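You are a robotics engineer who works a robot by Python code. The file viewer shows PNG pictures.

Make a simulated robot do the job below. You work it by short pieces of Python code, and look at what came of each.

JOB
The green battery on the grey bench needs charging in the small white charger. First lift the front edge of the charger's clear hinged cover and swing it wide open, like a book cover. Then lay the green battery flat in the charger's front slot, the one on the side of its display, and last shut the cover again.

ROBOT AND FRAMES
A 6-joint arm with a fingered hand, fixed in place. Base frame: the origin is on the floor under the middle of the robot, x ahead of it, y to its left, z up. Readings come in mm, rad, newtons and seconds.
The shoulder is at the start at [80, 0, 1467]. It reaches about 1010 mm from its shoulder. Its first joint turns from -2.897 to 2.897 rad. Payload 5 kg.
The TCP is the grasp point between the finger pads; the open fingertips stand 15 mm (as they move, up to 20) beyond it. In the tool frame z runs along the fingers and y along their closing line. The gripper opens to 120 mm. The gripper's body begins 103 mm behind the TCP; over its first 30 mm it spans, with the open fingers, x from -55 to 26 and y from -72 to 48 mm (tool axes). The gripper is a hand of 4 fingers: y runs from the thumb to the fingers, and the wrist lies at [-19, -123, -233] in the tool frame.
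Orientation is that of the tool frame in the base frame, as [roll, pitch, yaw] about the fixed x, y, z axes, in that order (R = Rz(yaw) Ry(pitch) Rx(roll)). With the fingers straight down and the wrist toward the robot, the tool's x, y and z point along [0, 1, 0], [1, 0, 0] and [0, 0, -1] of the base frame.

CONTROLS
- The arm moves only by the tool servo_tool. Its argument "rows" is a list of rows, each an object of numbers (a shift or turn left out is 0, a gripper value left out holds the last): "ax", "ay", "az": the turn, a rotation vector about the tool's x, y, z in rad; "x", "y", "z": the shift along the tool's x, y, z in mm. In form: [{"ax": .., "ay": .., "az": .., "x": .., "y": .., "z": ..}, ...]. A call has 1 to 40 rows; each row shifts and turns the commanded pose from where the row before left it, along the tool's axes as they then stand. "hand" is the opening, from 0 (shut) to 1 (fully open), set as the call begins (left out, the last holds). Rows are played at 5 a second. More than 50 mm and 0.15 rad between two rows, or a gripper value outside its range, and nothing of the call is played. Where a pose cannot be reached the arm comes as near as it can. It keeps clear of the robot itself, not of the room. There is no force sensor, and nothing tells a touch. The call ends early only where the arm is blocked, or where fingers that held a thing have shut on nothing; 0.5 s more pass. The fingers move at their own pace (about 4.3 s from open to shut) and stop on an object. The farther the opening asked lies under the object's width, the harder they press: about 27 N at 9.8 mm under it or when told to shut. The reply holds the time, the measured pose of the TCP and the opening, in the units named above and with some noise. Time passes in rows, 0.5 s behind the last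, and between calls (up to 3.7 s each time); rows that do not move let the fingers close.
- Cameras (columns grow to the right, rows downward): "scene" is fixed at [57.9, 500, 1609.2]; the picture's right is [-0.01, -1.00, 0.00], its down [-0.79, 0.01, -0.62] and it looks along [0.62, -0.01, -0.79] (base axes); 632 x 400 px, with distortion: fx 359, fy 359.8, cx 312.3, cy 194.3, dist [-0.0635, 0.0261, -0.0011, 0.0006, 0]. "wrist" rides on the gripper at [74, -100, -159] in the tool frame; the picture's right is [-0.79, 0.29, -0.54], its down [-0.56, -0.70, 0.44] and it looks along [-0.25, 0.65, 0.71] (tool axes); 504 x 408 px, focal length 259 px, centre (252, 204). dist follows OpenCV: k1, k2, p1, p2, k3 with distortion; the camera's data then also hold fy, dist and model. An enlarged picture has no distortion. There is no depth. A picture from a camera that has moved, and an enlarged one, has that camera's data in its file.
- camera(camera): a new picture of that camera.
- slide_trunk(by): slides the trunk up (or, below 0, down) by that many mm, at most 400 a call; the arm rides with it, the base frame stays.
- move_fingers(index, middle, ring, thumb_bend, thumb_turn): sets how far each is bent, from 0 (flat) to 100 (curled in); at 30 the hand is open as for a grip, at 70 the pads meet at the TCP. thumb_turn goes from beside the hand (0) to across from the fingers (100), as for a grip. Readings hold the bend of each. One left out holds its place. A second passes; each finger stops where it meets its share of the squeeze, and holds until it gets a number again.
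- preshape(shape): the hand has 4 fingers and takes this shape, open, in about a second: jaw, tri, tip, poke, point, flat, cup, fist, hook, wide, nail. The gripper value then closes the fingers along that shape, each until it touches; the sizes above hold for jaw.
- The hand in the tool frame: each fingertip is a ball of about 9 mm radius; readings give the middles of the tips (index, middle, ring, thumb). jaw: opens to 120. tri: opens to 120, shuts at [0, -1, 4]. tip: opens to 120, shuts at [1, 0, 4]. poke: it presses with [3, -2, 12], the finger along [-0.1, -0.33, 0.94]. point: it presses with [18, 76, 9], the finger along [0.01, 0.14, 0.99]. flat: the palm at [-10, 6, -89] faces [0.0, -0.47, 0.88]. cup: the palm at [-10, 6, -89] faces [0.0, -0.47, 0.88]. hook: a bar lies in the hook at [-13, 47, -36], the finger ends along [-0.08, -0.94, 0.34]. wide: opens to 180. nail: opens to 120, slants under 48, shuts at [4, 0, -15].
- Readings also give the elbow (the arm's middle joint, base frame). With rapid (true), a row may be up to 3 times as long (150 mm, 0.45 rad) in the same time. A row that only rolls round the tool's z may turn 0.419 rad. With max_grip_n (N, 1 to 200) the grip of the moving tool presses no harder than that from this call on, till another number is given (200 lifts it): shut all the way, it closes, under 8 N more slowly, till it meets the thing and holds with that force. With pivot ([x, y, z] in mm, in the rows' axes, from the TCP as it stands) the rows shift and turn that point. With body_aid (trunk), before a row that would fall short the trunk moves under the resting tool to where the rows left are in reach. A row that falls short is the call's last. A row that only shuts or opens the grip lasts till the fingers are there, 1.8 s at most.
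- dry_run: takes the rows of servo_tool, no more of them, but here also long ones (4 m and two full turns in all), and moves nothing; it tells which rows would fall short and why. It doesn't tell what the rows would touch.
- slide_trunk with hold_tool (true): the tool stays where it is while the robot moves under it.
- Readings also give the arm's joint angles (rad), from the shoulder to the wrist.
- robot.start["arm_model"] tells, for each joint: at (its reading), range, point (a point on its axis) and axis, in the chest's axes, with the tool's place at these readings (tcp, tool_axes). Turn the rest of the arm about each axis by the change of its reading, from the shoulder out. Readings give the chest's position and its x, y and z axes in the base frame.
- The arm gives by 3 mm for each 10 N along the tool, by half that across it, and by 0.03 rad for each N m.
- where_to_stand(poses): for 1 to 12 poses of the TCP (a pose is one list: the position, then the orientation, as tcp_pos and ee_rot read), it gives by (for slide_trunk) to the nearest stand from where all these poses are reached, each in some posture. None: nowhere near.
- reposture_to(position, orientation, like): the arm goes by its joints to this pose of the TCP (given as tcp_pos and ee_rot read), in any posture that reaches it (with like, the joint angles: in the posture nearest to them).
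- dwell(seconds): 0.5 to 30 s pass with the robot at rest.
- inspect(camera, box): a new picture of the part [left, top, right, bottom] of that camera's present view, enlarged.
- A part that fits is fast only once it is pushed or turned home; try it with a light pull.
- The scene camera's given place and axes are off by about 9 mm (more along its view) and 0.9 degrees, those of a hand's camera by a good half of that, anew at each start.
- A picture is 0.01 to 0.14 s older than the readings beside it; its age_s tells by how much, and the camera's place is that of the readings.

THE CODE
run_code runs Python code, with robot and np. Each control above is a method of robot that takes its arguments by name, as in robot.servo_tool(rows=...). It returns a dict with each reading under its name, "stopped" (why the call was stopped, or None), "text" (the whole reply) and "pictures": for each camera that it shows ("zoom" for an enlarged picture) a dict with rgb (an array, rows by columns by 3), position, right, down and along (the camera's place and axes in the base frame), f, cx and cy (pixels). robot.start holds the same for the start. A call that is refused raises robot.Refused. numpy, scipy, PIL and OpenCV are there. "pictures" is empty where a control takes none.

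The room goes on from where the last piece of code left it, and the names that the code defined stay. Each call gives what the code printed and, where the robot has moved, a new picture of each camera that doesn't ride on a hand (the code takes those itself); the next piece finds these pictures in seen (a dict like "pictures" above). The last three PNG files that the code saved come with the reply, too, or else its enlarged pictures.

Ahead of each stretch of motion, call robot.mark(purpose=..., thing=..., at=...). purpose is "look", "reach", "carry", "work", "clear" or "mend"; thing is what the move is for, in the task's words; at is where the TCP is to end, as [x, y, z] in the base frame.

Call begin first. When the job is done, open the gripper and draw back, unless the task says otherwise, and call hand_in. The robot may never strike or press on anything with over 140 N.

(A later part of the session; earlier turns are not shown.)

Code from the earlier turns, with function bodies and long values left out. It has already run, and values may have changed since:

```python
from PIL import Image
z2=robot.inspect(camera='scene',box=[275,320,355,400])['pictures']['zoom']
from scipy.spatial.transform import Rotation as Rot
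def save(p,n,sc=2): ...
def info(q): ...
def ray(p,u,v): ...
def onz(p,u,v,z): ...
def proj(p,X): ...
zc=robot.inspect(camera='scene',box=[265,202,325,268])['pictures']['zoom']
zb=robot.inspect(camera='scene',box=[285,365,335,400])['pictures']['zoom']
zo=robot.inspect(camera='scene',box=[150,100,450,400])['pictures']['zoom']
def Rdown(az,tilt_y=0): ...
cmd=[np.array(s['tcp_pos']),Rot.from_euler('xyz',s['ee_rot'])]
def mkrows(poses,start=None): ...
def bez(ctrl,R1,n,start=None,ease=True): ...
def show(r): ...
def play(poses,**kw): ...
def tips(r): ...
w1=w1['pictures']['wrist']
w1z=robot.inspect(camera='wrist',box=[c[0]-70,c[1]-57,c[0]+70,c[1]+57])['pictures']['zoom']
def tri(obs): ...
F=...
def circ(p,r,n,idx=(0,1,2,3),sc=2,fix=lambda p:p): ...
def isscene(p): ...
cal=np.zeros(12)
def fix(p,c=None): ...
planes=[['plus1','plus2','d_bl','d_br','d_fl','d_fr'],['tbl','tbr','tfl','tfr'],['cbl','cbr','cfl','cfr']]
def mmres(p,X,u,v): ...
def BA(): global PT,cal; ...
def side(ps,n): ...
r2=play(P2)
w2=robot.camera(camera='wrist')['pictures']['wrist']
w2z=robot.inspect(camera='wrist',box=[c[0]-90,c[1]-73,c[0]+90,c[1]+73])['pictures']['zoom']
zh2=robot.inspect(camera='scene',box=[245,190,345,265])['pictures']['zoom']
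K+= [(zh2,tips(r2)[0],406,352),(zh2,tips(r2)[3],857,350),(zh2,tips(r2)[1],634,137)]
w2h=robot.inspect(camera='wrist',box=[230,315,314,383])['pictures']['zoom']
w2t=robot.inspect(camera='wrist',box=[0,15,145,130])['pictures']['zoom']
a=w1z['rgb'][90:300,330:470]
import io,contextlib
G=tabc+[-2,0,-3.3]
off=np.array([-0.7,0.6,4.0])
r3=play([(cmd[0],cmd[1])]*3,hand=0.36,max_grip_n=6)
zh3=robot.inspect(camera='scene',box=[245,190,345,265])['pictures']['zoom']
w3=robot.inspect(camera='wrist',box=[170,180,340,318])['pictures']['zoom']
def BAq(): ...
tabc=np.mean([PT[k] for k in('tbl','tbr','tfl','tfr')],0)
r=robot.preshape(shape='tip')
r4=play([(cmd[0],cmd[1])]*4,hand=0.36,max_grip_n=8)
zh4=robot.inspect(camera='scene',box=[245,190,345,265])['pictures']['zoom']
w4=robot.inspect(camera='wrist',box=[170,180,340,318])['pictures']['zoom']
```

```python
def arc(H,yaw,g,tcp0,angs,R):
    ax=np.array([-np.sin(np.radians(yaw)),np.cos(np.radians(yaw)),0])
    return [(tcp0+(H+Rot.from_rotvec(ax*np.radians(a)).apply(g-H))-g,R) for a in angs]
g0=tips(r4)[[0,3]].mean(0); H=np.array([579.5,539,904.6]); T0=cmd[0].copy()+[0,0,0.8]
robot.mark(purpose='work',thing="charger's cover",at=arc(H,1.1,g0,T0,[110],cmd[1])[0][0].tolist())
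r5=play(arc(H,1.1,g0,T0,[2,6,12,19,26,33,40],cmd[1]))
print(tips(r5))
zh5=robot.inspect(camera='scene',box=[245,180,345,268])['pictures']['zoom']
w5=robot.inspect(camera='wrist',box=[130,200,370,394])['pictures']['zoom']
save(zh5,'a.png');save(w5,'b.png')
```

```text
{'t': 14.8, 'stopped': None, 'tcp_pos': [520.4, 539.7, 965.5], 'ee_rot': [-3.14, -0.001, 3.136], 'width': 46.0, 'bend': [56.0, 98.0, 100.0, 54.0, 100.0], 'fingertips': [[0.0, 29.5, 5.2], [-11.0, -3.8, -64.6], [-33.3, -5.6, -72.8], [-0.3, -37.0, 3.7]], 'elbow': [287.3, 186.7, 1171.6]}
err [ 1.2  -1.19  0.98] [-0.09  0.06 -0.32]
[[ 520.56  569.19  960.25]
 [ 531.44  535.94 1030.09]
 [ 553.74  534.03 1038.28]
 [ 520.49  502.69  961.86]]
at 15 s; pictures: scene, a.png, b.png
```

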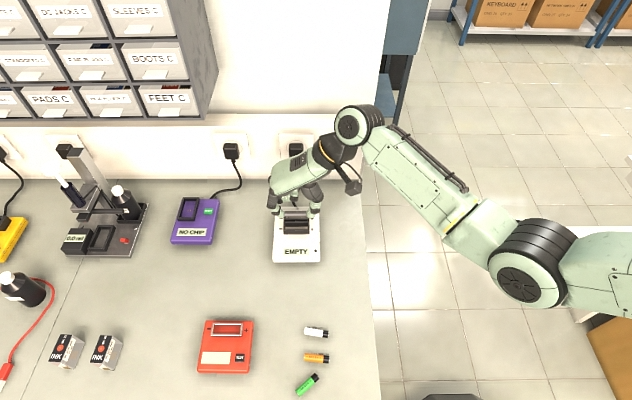

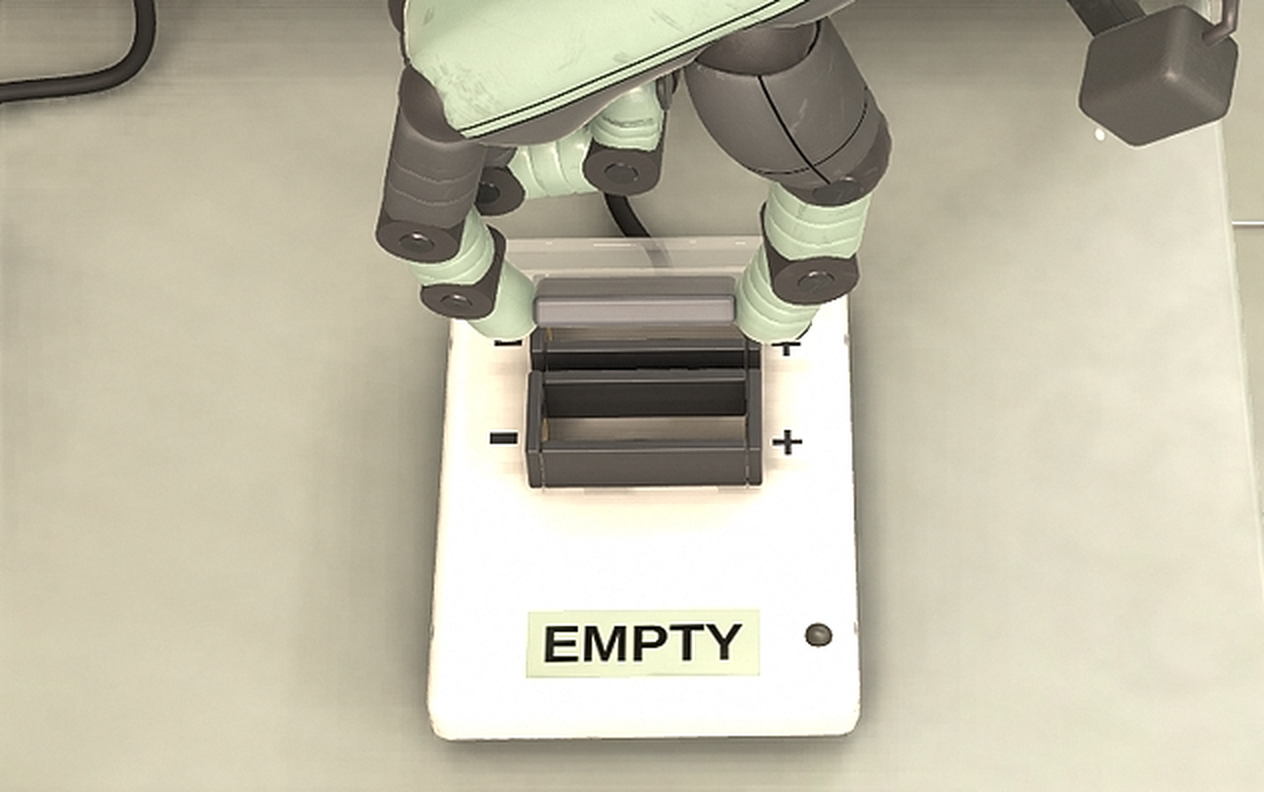

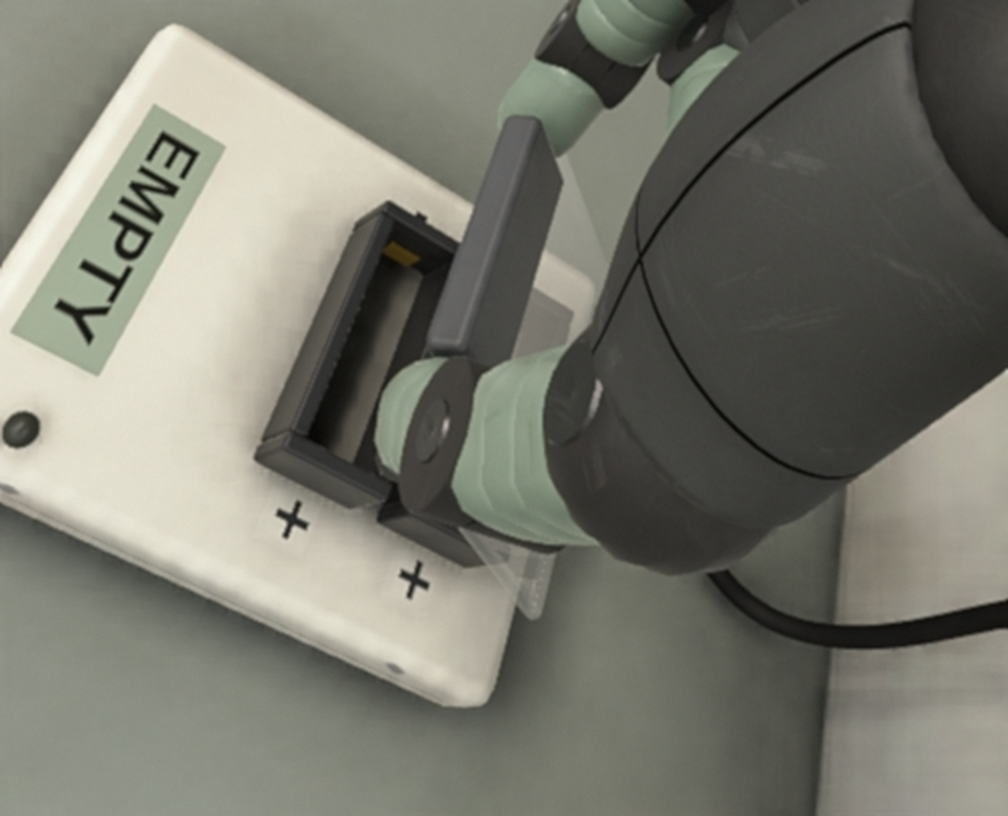

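```python
def T(*o): return tri([(fix(p),u,v) for p,u,v in o])
for k,o in dict(led=[(zh5,819,635),(w5,21,430)],plus1=[(zh5,787,442),(w5,292,520)],plus2=[(zh5,786,344),(w5,414,580)],d_fl=[(zh5,526,678),(w5,156,104)],d_br=[(zh5,759,608),(w5,98,376)],d_bl=[(zh5,528,612),(w5,226,148)]).items():
    X,e=T(*o);print(k,X,X-PT[k],e)
for k,o in dict(led=[(zh4,849,641),(w4,65,732)],d_fl=[(zh4,506,694),(w4,223,210)],d_br=[(zh4,780,611),(w4,174,646)],d_bl=[(zh4,509,615),(w4,332,277)]).items():
    X,e=T(*o);print('4',k,X,X-PT[k],e)
print('tab top front l',T((zh5,537,297),(w5,540,120)),'r',T((zh5,733,294),(w5,466,345)))
print('back edge',onz(fix(zh5),640/2,237/2,906),onz(fix(w5),537/2,613/2,905))
```

```text
led [471.47 491.32 882.59] [ 1.71 -3.71 -1.57] [0.3, 0.3]
plus1 [531.6  499.85 880.87] [ 2.91 -2.01 -3.93] [0.3, 0.3]
plus2 [564.04 500.37 880.6 ] [ 3.41 -1.48 -4.22] [0.2, 0.2]
d_fl [458.45 566.33 883.4 ] [ 0.59 -3.43 -1.56] [0.0, 0.0]
d_br [479.25 506.85 882.73] [ 1.58 -3.11 -2.13] [0.3, 0.3]
d_bl [478.32 566.87 882.08] [ 0.78 -2.93 -2.8 ] [0.1, 0.1]
4 led [469.98 492.2  885.06] [ 0.21 -2.84  0.89] [0.2, 0.2]
4 d_fl [456.65 566.58 885.17] [-1.21 -3.18  0.21] [0.2, 0.2]
4 d_br [477.82 507.42 884.59] [ 0.14 -2.54 -0.27] [0.3, 0.3]
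4 d_bl [476.   566.93 885.56] [-1.54 -2.87  0.67] [0.2, 0.2]
tab top front l (array([517.02, 561.47, 967.99]), [0.0, 0.0]) r (array([517.56, 513.34, 968.9 ]), [0.1, 0.1])
back edge [581.89 540.44 906.  ] [582.36 499.55 905.  ]
at 15 s; pictures: none, as the robot has not moved
```

```python
r6=play(arc(H,1.1,g0,T0-[0,0,0.5],[45,53,62,71,80,88,95,100,103],cmd[1]))
print(tips(r6))
zh6=robot.inspect(camera='scene',box=[245,160,345,268])['pictures']['zoom']
w6=robot.inspect(camera='wrist',box=[70,190,340,408])['pictures']['zoom']
save(zh6,'a.png');save(w6,'b.png')
```

```text
{'t': 17.1, 'stopped': None, 'tcp_pos': [603.8, 541.7, 988.0], 'ee_rot': [-3.136, -0.001, 3.137], 'width': 43.2, 'bend': [56.0, 98.0, 100.0, 53.0, 100.0], 'fingertips': [[-0.2, 28.1, 4.9], [-11.1, -3.7, -65.6], [-32.5, -5.7, -74.2], [-0.2, -35.8, 4.1]], 'elbow': [357.1, 212.3, 1249.0]}
err [ 1.36 -0.79  1.8 ] [-0.32  0.06 -0.26]
[[ 604.12  569.77  982.94]
 [ 614.95  538.32 1053.61]
 [ 636.35  536.27 1062.2 ]
 [ 603.83  505.88  984.1 ]]
at 17 s; pictures: scene, a.png, b.png
```

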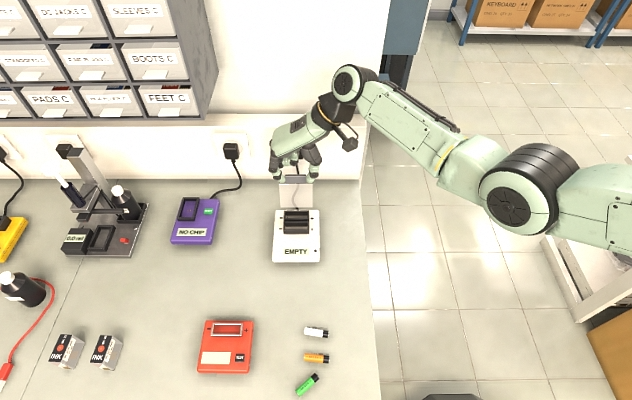

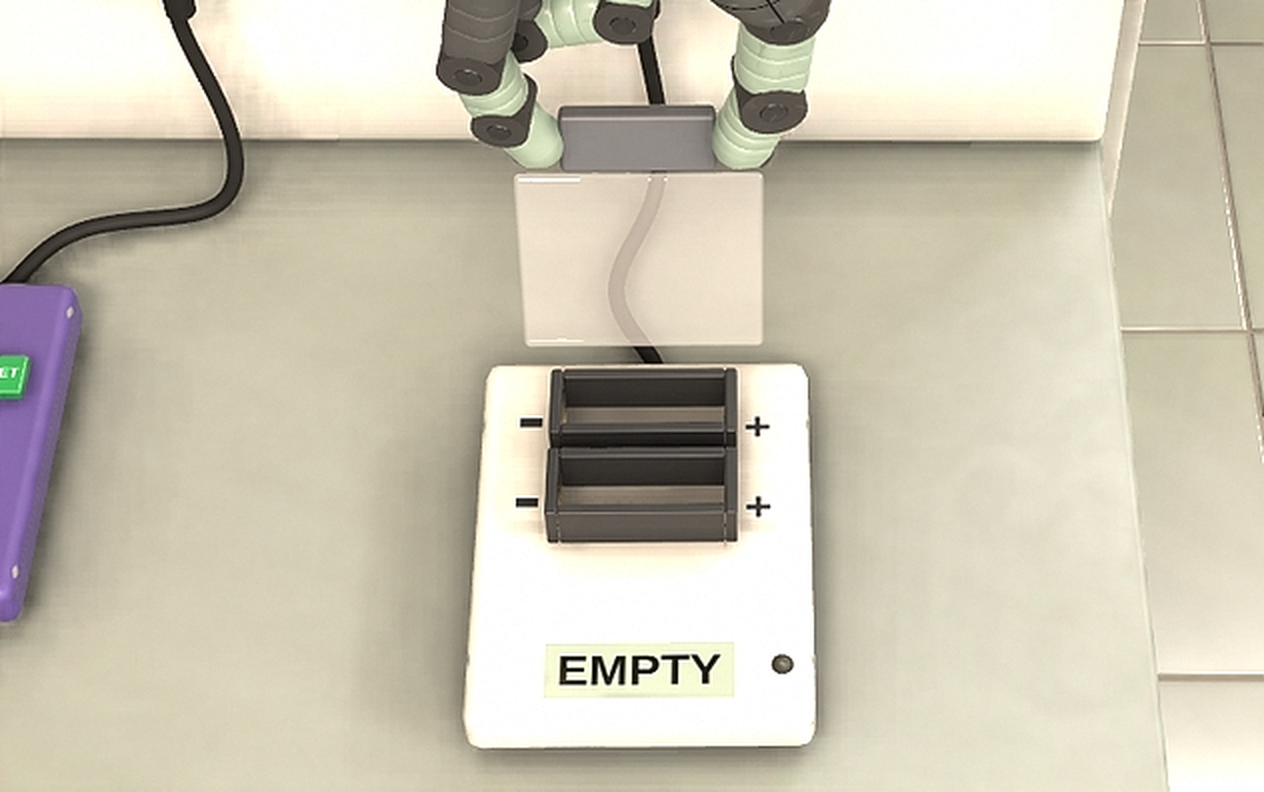

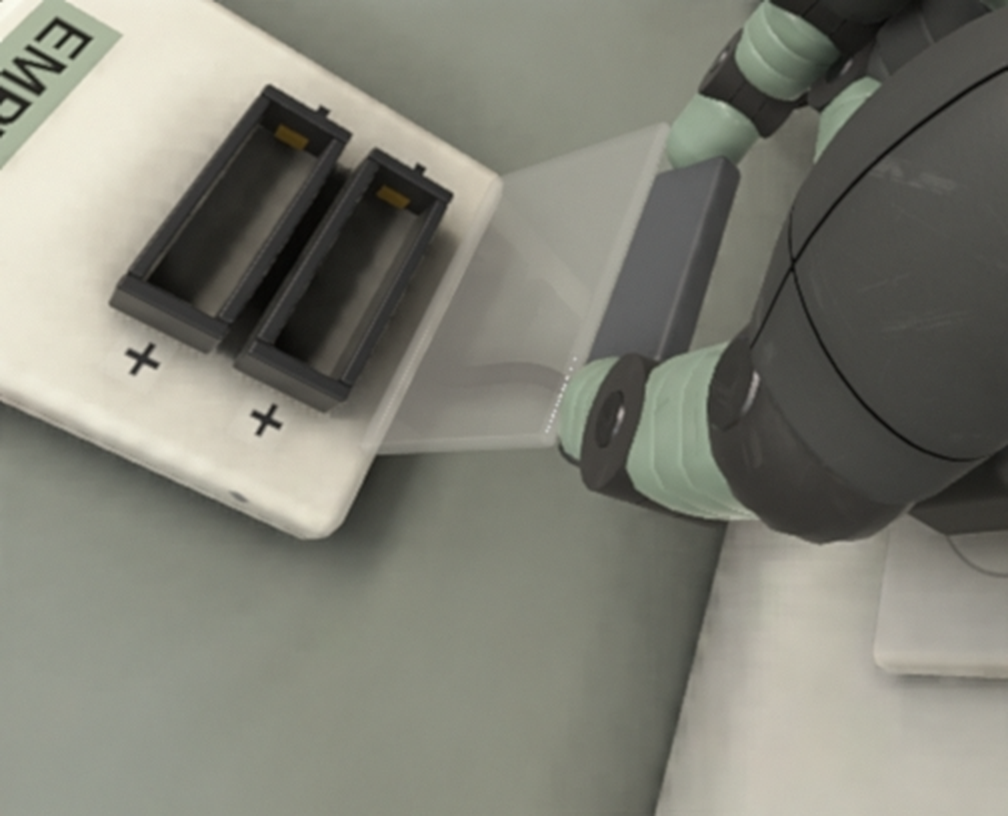

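```python
for nm,p,o in (('0',zc,[(863,589),(828,330),(829,199)]),('5',zh5,[(819,635),(787,442),(786,344)]),('6',zh6,[(782.5,664),(758,507),(757,427)])):
    print(nm,[onz(fix(p),u/2,v/2,884.5) for u,v in o])
for k,o in dict(plus1=[(zh6,758,507),(w6,142,359)],plus2=[(zh6,757,427),(w6,266,420)],cfl=[(zh6,514,175),(w6,664,124)],cfr=[(zh6,763,174),(w6,552,445)],cbr=[(zh6,763,344),(w6,362,452)],tl=[(zh6,560,110),(w6,731,163)]).items():
    print(k,*T(*o))
zs6=robot.inspect(camera='scene',box=[272,205,322,240])['pictures']['zoom']
ws6=robot.inspect(camera='wrist',box=[85,205,205,302])['pictures']['zoom']
save(zs6,'a.png');save(ws6,'b.png')
```

```text
0 [array([469.47, 495.04, 884.5 ]), array([528.71, 502.09, 884.5 ]), array([560.76, 502.05, 884.5 ])]
5 [array([470.56, 491.62, 884.5 ]), array([529.47, 500.06, 884.5 ]), array([561.46, 500.45, 884.5 ])]
6 [array([470.6, 492.2, 884.5]), array([529.41, 500.14, 884.5 ]), array([561.45, 500.6 , 884.5 ])]
plus1 [529.48 500.03 884.32] [0.1, 0.1]
plus2 [561.65 500.48 884.11] [0.1, 0.1]
cfl [597.86 578.07 971.17] [0.8, 0.8]
cfr [599.87 499.09 971.17] [0.4, 0.4]
cbr [582.24 498.93 903.62] [0.3, 0.3]
tl [607.38 562.85 992.3 ] [0.4, 0.4]
at 17 s; pictures: a.png, b.png
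```

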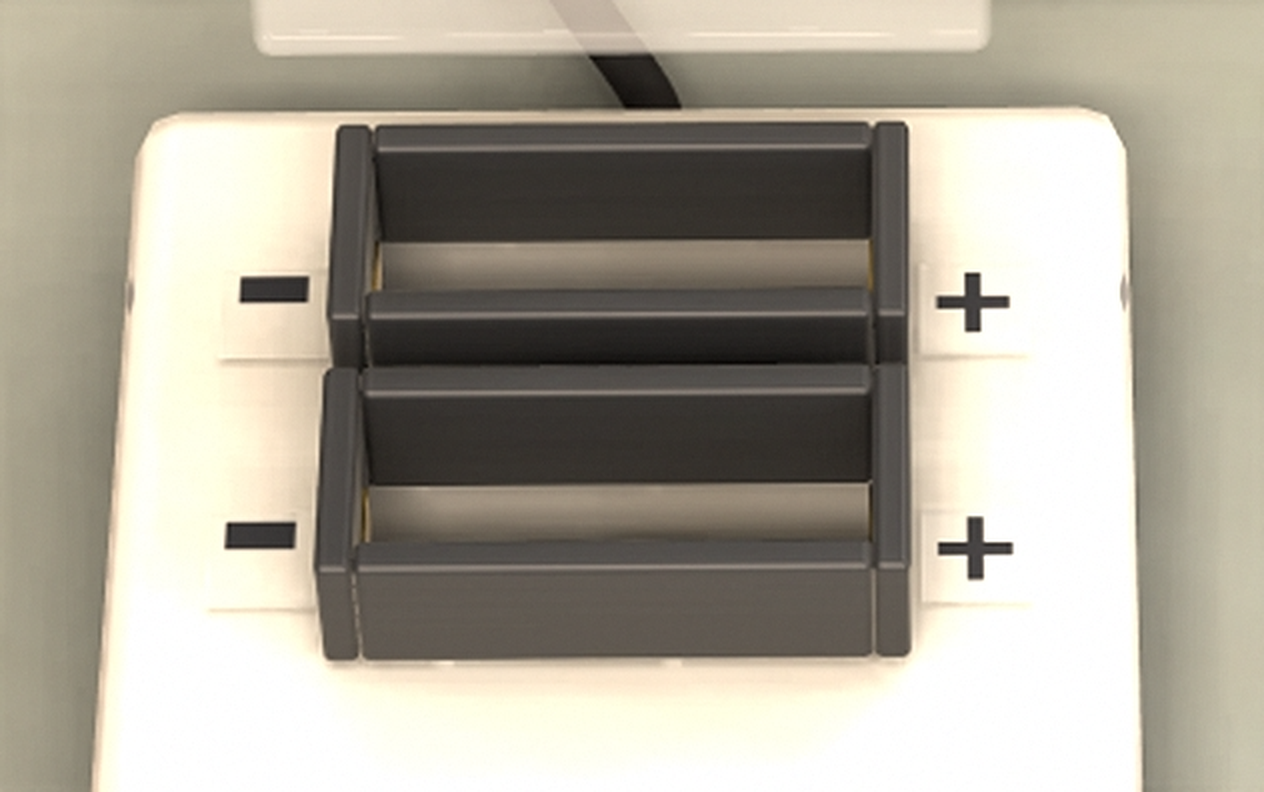

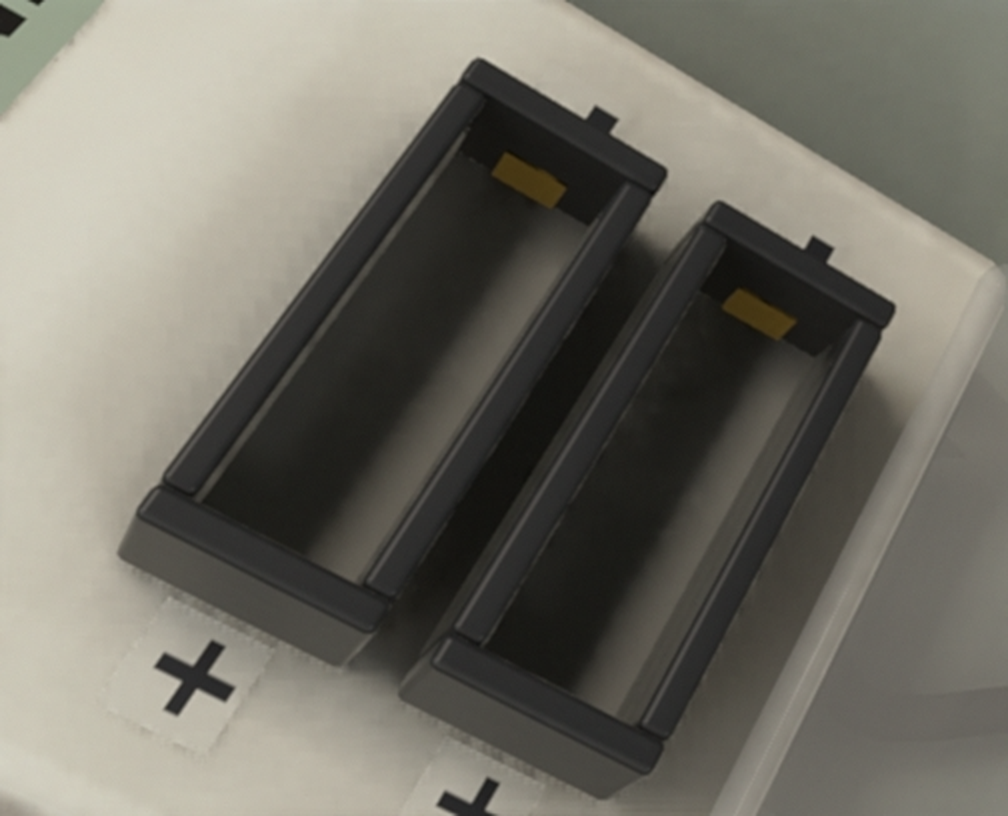

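```python
F.update(i_bl=[(zs6,362,393),(ws6,626,182)],i_br=[(zs6,872,390),(ws6,363,583)],i_fl=[(zs6,354,543),(ws6,487,99)],i_fr=[(zs6,873,539),(ws6,193,495)],p1b=[(zs6,976,548),(ws6,194,678)])
planes.append(['i_bl','i_br','i_fl','i_fr']);planes[0].append('p1b')
BAq()
for k in('i_bl','i_br','i_fl','i_fr','p1b'):print(k,PT[k])
SC=np.mean([PT[k] for k in('i_bl','i_br','i_fl','i_fr')],0);print(SC)
for z in (865,867,869):
    c=[onz(fix(zb),u/2,v/2,z) for u,v in [(303,575),(403,718),(736,172),(838,311)]]
    m=(c[0]+c[1])/2;pl=(c[2]+c[3])/2
    print(z,(m+pl)/2,np.linalg.norm(pl-m),np.linalg.norm(c[0]-c[1]),np.linalg.norm(c[2]-c[3]),np.degrees(np.arctan2(*(pl-m)[[1,0]])))
print('orange',[onz(fix(z2),u,v,867) for u,v in[(263,181),(383,194)]])
print('bench edge?',onz(fix(zo),650/2,791/2,860))
A=arc(H,1.1,g0,T0-[0,0,1],[105.5,107],cmd[1])
P3=bez([A[-1][0]+[0,0,75],[400,520,1070],[215,505,1010],[197,506,925]],Rdown(39.5),18,start=A[-1])
print(robot.dry_run(rows=mkrows(A+P3+[(np.array([197,506,872]),Rdown(39.5))]))['text'])
print([p[0].round() for p in P3])
```

```text
[ 1.17  1.24 -3.94  0.64 -0.4  -0.61  1.6   1.7  -0.77 -0.47 -0.34 -0.08] {'tbl': [508.9, 564.2, 912.3], 'tbr': [509.2, 515.5, 912.4], 'tfl': [488.8, 563.8, 912.4], 'tfr': [489.1, 515.0, 912.3], 'cbl': [579.5, 579.6, 906.1], 'cbr': [579.4, 500.9, 906.2], 'plus1': [528.6, 501.8, 884.9], 'wb_p': [288.3, 483.0, 874.2]}
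i_bl [537.2  564.47 902.23]
i_br [537.87 510.89 902.26]
i_fl [518.73 564.4  902.15]
i_fr [519.24 510.65 902.25]
p1b [529.43 499.78 885.02]
[528.26 537.6  902.22]
865 [191.76 508.16 865.  ] 48.60419740888383 13.873379655830787 14.161010323600188 -49.723583351230324
867 [191.39 508.14 867.  ] 48.473984249976866 13.83621215413332 14.123072244466067 -49.72358335123022
869 [191.02 508.11 869.  ] 48.34377109107006 13.799044652435734 14.085134165331924 -49.72358335123031
orange [array([241.46, 515.11, 867.  ]), array([236.67, 466.19, 867.  ])]
bench edge? [162.94 509.31 860.  ]
every row is in reach
fingertips at the last pose, as now bent (base frame): [[219.0, 524.0, 868.0], [201.0, 496.0, 938.0], [214.0, 477.0, 947.0], [170.0, 484.0, 869.0]]
[array([607., 542., 993.]), array([ 602.,  542., 1004.]), array([ 591.,  541., 1014.]), array([ 575.,  539., 1024.]), array([ 552.,  537., 1033.]), array([ 522.,  534., 1039.]), array([ 486.,  530., 1042.]), array([ 447.,  526., 1042.]), array([ 406.,  522., 1038.]), array([ 365.,  519., 1031.]), array([ 326.,  515., 1021.]), array([ 291.,  512., 1008.]), array([261., 510., 994.]), array([237., 508., 979.]), array([219., 507., 963.]), array([207., 506., 949.]), array([200., 506., 936.]), array([197., 506., 925.])]
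at 17 s; pictures: scene
```

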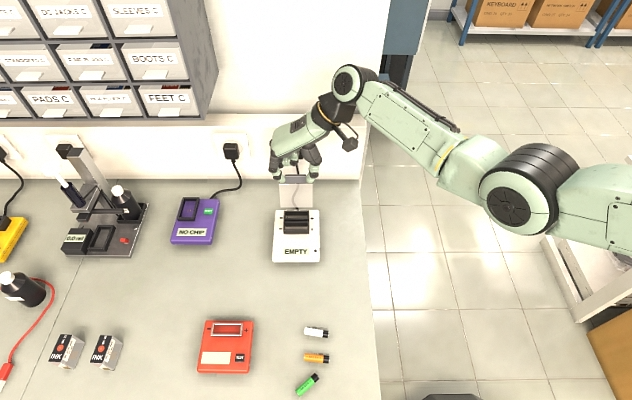

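```python
r7=play(A)
zh7=robot.inspect(camera='scene',box=[245,160,345,268])['pictures']['zoom']
p=cmd[0].copy()
robot.mark(purpose='clear',thing="charger's cover",at=(p+[-6,0,32]).tolist())
r8=play([(p,cmd[1]),(p+[0,-1,0],cmd[1]),(p+[0,-2,2],cmd[1]),(p+[0,-2,10],cmd[1]),(p+[-2,-2,21],cmd[1]),(p+[-6,-2,32],cmd[1])],hand=0.54)
zh8=robot.inspect(camera='scene',box=[245,160,345,268])['pictures']['zoom']
w8=robot.inspect(camera='wrist',box=[70,190,340,408])['pictures']['zoom']
save(zh7,'a.png');save(zh8,'b.png');save(w8,'c.png')
```

```text
{'t': 18.0, 'stopped': None, 'tcp_pos': [608.4, 541.2, 986.0], 'ee_rot': [-3.135, 0.002, 3.136], 'width': 44.1, 'bend': [56.0, 99.0, 100.0, 54.0, 100.0], 'fingertips': [[-0.7, 29.0, 4.7], [-10.8, -4.3, -66.1], [-32.5, -5.7, -74.2], [1.2, -35.5, 2.8]], 'elbow': [356.8, 211.8, 1253.2]}
err [ 0.51 -1.4   2.14] [-0.38 -0.11 -0.32]
{'t': 20.8, 'stopped': None, 'tcp_pos': [604.1, 540.6, 1014.4], 'ee_rot': [3.142, -0.001, 3.135], 'width': 65.4, 'bend': [47.0, 93.0, 95.0, 48.0, 100.0], 'fingertips': [[0.3, 40.9, 5.3], [-10.7, -4.0, -56.2], [-33.1, -8.3, -65.2], [-0.2, -41.9, 3.4]], 'elbow': [350.2, 210.9, 1239.3]}
err [ 2.21  0.   -1.46] [-0.02  0.06 -0.38]
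at 21 s; pictures: scene, a.png, b.png, c.png
```

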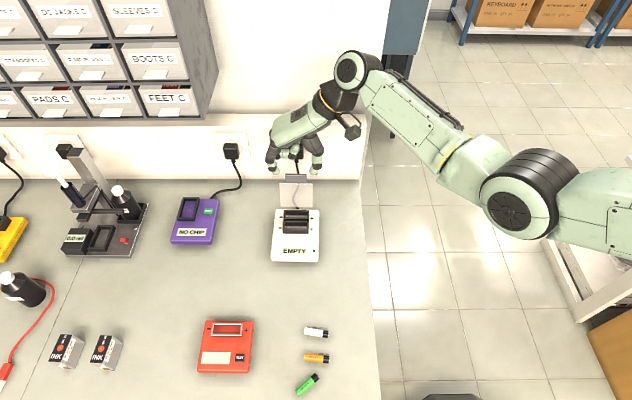

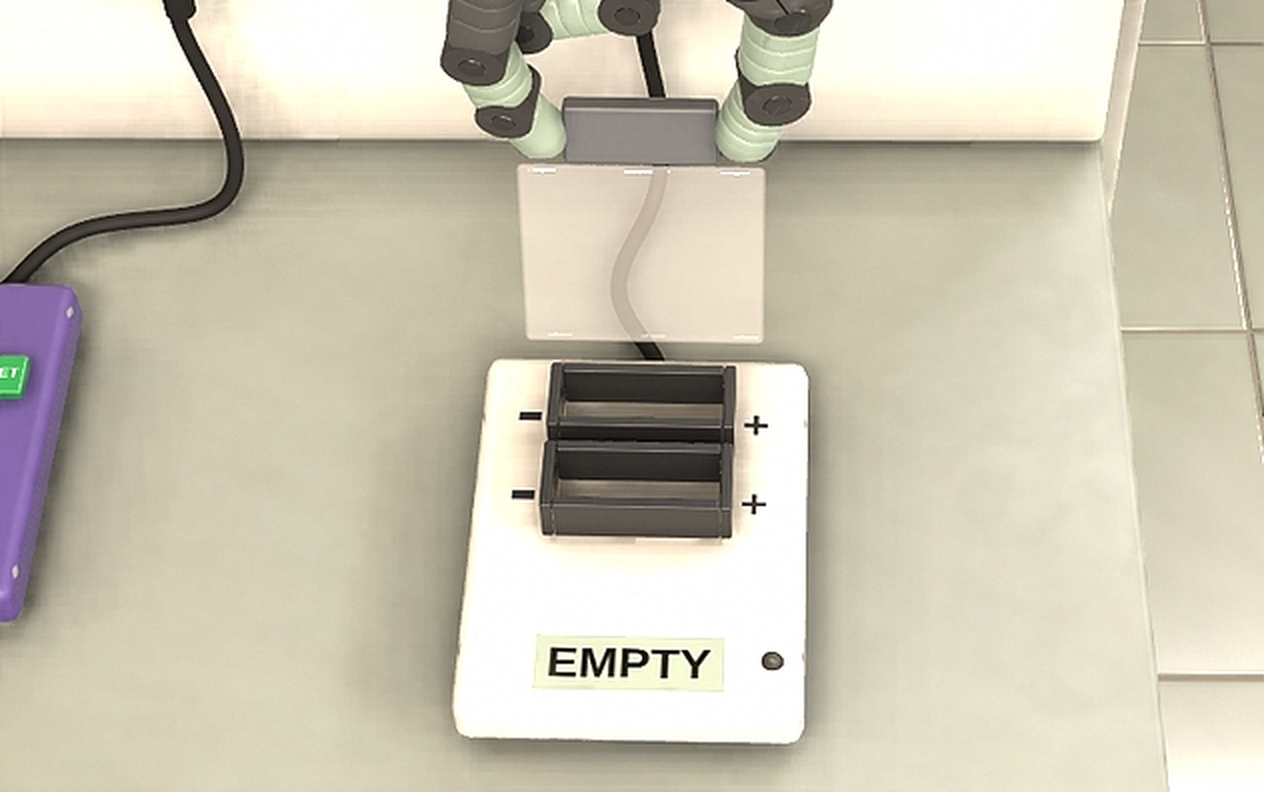

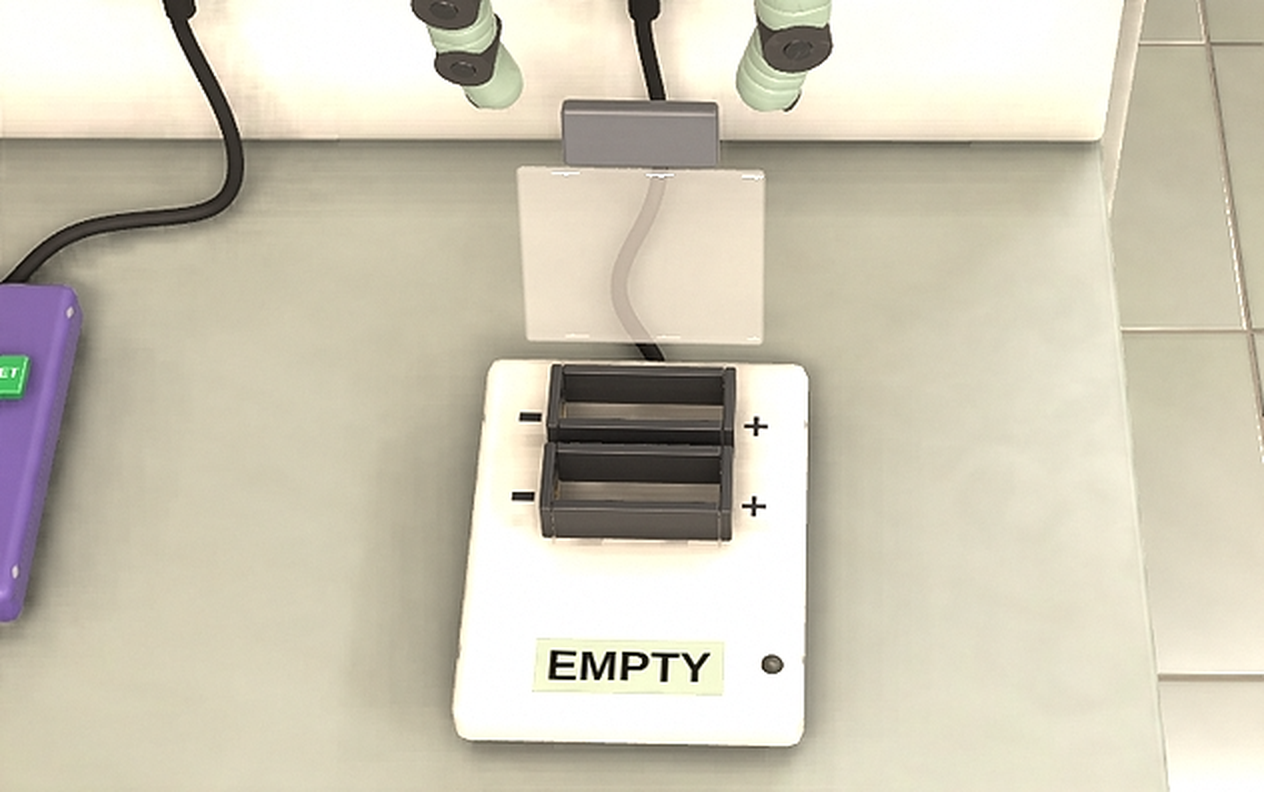

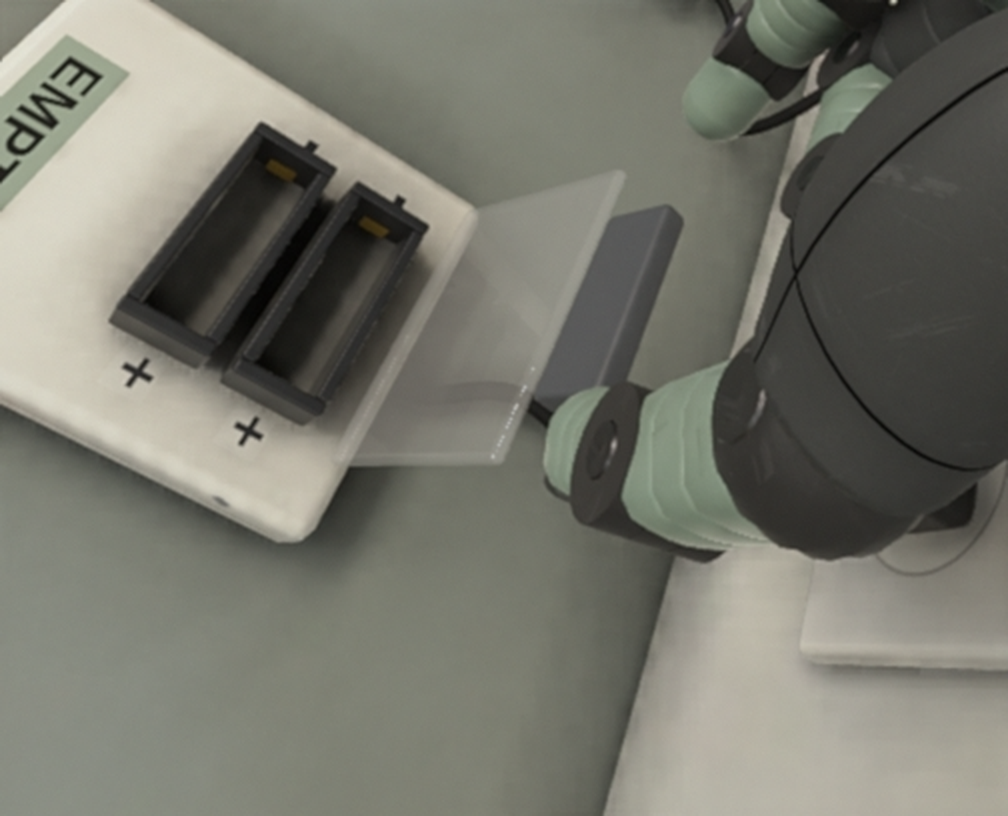

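```python
zs8=robot.inspect(camera='scene',box=[272,205,322,240])['pictures']['zoom']
ws8=robot.inspect(camera='wrist',box=[85,212,205,309])['pictures']['zoom']
zt8=robot.inspect(camera='scene',box=[266,168,326,212])['pictures']['zoom']
B=np.array([191.6,507.9,867]); Rb=Rdown(40.4)
robot.mark(purpose='reach',thing='green battery',at=[191.6,507.9,875])
P3=bez([[530,538,1050],[260,512,1030],[194,508,985],[B[0],B[1],912]],Rb,16)
r9=play(P3,hand=0.28)
zb9=robot.inspect(camera='scene',box=[270,345,350,400])['pictures']['zoom']
w9=robot.inspect(camera='wrist',box=[150,190,320,328])['pictures']['zoom']
save(zs8,'a.png');save(ws8,'b.png');save(w9,'c.png')
```

```text
{'t': 24.5, 'stopped': None, 'tcp_pos': [193.5, 505.8, 912.7], 'ee_rot': [3.138, 0.003, 2.279], 'width': 35.0, 'bend': [58.0, 93.0, 95.0, 58.0, 100.0], 'fingertips': [[0.3, 24.8, 5.1], [-10.7, -4.0, -56.2], [-33.1, -8.3, -65.2], [-0.3, -25.7, 3.4]], 'elbow': [86.2, 77.4, 1068.0]}
err [ 1.9 -2.1  0.7] [ 0.   -0.27  0.18]
at 24 s; pictures: scene, a.png, b.png, c.png
```

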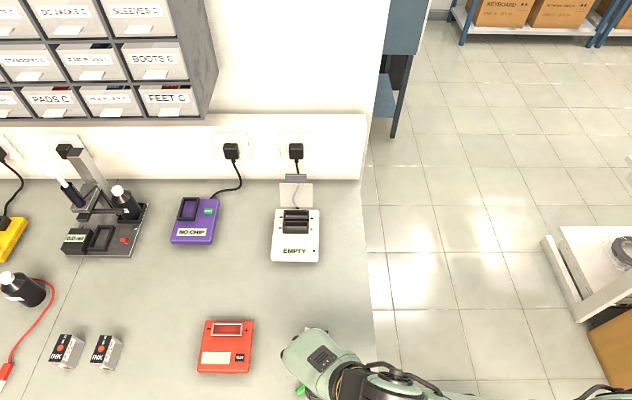

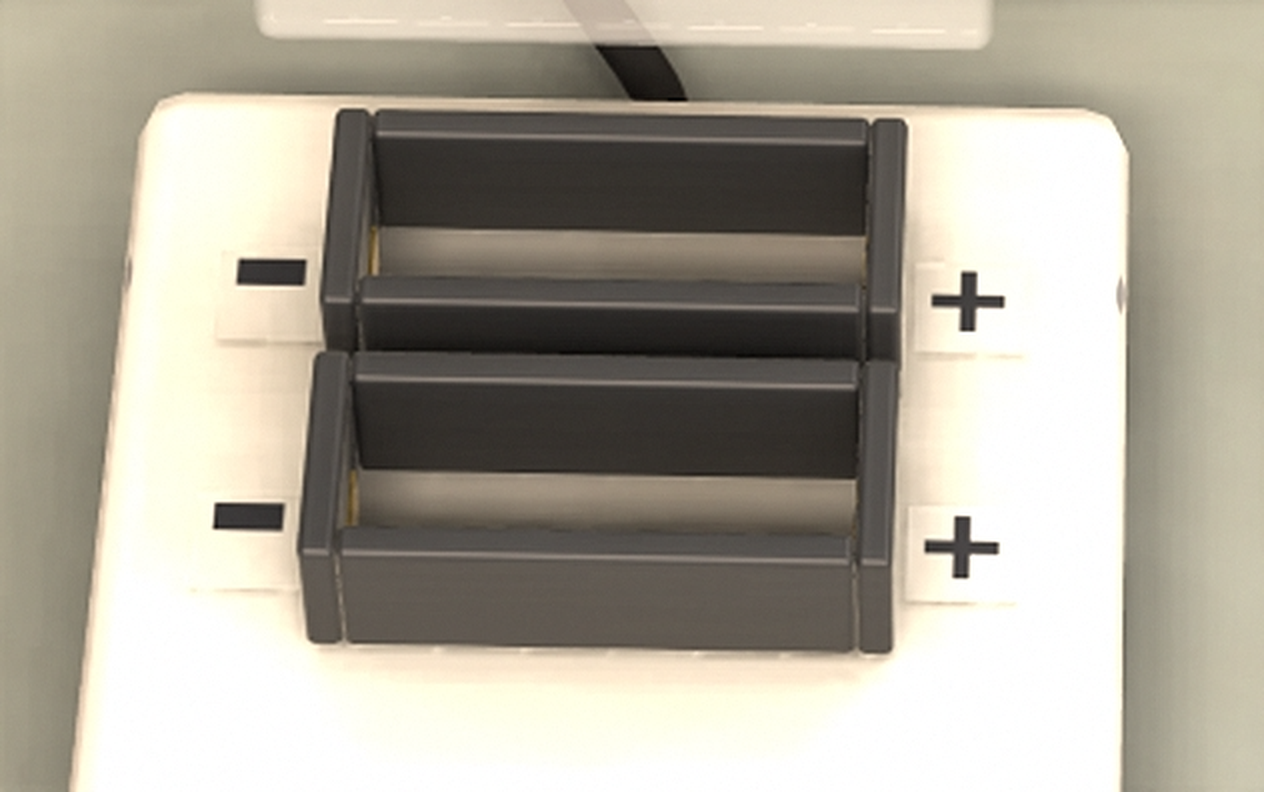

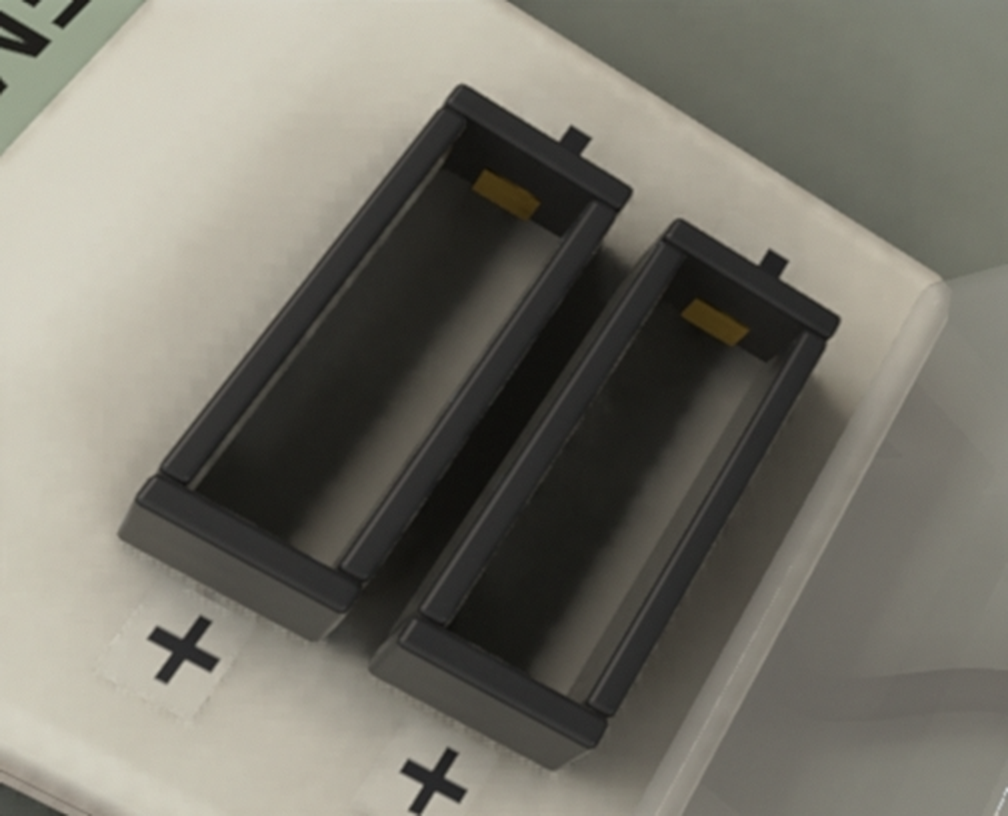

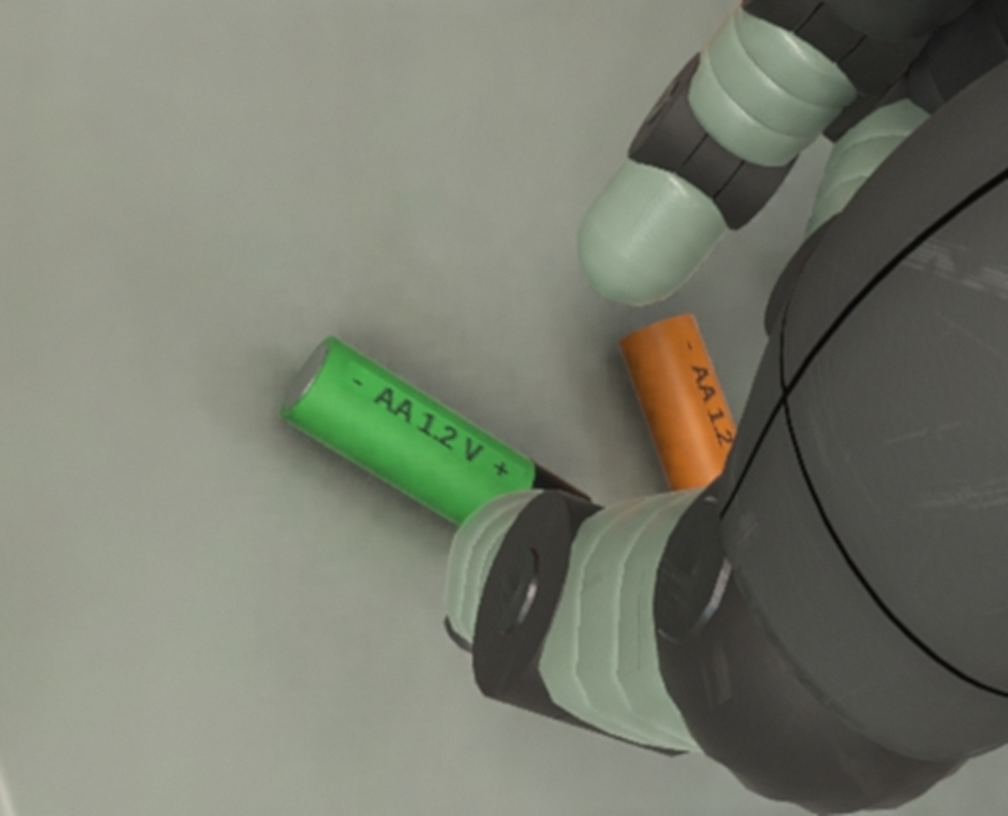

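```python
print(T((zb,402,586),(w9,359,384)),T((zb,636,360),(w9,501,469)),T((zb,353,646),(w9,307,376)))
F.update(j_bl=[(zs8,351,378),(ws8,594,201)],j_br=[(zs8,858,387),(ws8,340,568)],j_fl=[(zs8,339,527),(ws8,466,120)],j_fr=[(zs8,856,536),(ws8,188,485)],p1c=[(zs8,962,547),(ws8,183,650)],
  g_m=[(zb,402,586),(w9,359,384)],g_p=[(zb,636,360),(w9,501,469)],g_e=[(zb,353,646),(w9,307,376)])
planes.append(['j_bl','j_br','j_fl','j_fr']);planes[0].append('p1c');planes.append(['g_m','g_p','wb_m','wb_p'])
BAq()
for k in('j_bl','j_br','j_fl','j_fr','p1c','g_m','g_p','g_e'):print(k,PT[k],[round(float(np.linalg.norm(mmres(fix(p),PT[k],u,v))),1) for p,u,v in F[k]])
SC=np.mean([PT[k] for k in('j_bl','j_br','j_fl','j_fr')],0);print(SC)
z=PT['g_m'][2]-7.3
c=[onz(fix(zb),u/2,v/2,z) for u,v in [(303,575),(403,718),(736,172),(838,311),(801,228)]]
m=(c[0]+c[1])/2;pl=(c[2]+c[3])/2;print(m,pl,(m+pl)/2,c[4],np.linalg.norm(c[4]-m),np.degrees(np.arctan2(*(pl-m)[[1,0]])))
circ(w9,r9,'a.png',idx=(0,3),fix=fix);circ(zb9,r9,'b.png',idx=(0,3),fix=fix)
```

```text
(array([179.21, 522.37, 873.21]), [0.0, 0.0]) (array([196.62, 503.01, 872.31]), [0.3, 0.3]) (array([175.83, 526.84, 866.05]), [0.2, 0.2])
[ 0.94  1.11 -4.05  0.63 -0.39 -0.6   1.69  2.07 -0.24 -0.43 -0.35 -0.08] {'tbl': [509.1, 564.3, 912.0], 'tbr': [509.4, 515.6, 912.1], 'tfl': [489.1, 563.9, 912.1], 'tfr': [489.4, 515.2, 912.0], 'cbl': [579.7, 579.7, 905.8], 'cbr': [579.6, 501.0, 905.9], 'plus1': [528.8, 501.9, 884.6], 'wb_p': [288.5, 483.2, 873.3]}
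j_bl [539.08 565.64 902.21] [0.4, 0.3]
j_br [538.27 512.26 902.23] [0.1, 0.1]
j_fl [520.35 566.09 902.24] [0.2, 0.2]
j_fr [519.62 512.41 902.23] [0.1, 0.1]
p1c [529.45 501.29 884.77] [0.2, 0.2]
g_m [179.21 522.34 873.31] [0.1, 0.1]
g_p [196.32 502.98 873.26] [0.2, 0.3]
g_e [175.87 526.81 866.09] [0.1, 0.1]
[529.33 539.1  902.23]
[175.82 526.83 866.01] [207.2  489.78 866.01] [191.51 508.31 866.01] [208.25 488.53 866.01] 50.183362275772964 -49.73835276336257
a.png 0 [655.38 244.02] 63.0
a.png 3 [553.55 564.76] 82.8
b.png 0 [486.79 325.09] 68.6
b.png 3 [742.9  650.31] 79.3
at 24 s; pictures: a.png, b.png
```

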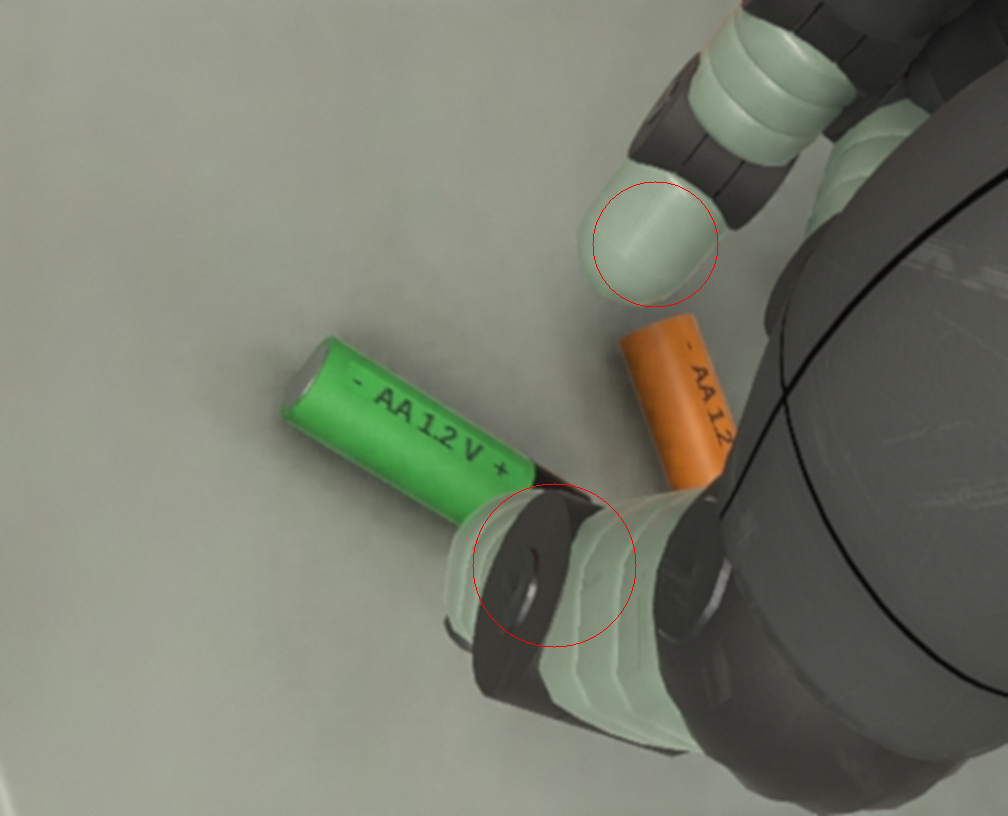

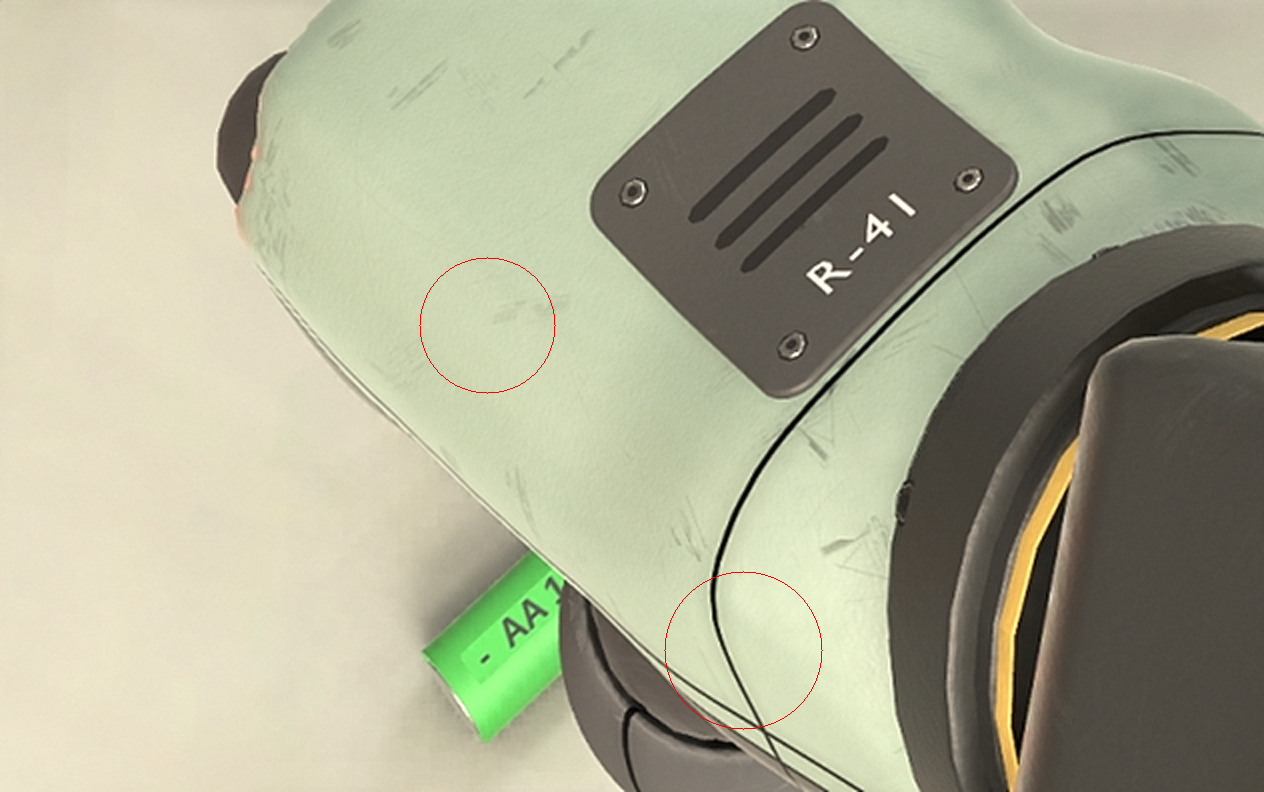

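```python
print('tipres',[mmres(fix(p),T_,u,v).round(1).tolist() for p,T_,u,v in K])
r10=play(bez([[191.8,508.4,873.0]],Rb,5))
print(tips(r10))
w10=robot.inspect(camera='wrist',box=[190,200,320,305])['pictures']['zoom']
r11=play([(cmd[0],cmd[1])],hand=0.0,max_grip_n=8)
print(tips(r11))
w11=robot.inspect(camera='wrist',box=[190,200,320,305])['pictures']['zoom']
save(w10,'a.png');save(w11,'b.png')
```

```text
tipres [[0.2, -0.3], [-1.0, 0.5], [-0.4, -0.5], [0.3, 0.6], [-0.0, 0.2], [0.5, 0.3], [-0.3, -0.5], [-0.4, -0.5], [0.0, -0.6], [0.4, -0.1], [-0.2, -0.2], [0.1, -0.3]]
{'t': 25.7, 'stopped': None, 'tcp_pos': [192.8, 510.0, 876.5], 'ee_rot': [3.139, 0.0, 2.278], 'width': 35.1, 'bend': [59.0, 93.0, 95.0, 58.0, 100.0], 'fingertips': [[0.3, 24.8, 5.1], [-10.7, -4.0, -56.2], [-33.1, -8.3, -65.2], [-0.3, -25.7, 3.4]], 'elbow': [86.6, 77.6, 1063.6]}
err [1.  1.6 3.5] [ 0.1  -0.11  0.12]
[[211.47 526.35 871.46]
 [196.6  499.17 932.69]
 [207.87 479.34 941.68]
 [173.47 493.08 873.03]]
{'t': 27.8, 'stopped': None, 'tcp_pos': [193.9, 509.8, 875.9], 'ee_rot': [3.134, 0.0, 2.277], 'width': 5.8, 'bend': [67.0, 97.0, 98.0, 67.0, 100.0], 'fingertips': [[3.1, 13.0, 4.4], [-11.0, -3.9, -61.7], [-32.9, -8.2, -71.0], [-0.2, -15.1, 2.5]], 'elbow': [86.6, 77.6, 1063.6]}
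err [2.1 1.4 2.9] [ 0.28 -0.33  0.06]
[[201.8  520.62 871.6 ]
 [197.71 498.6  937.57]
 [208.6  479.1  946.84]
 [182.56 499.86 873.29]]
at 28 s; pictures: scene, a.png, b.png
```

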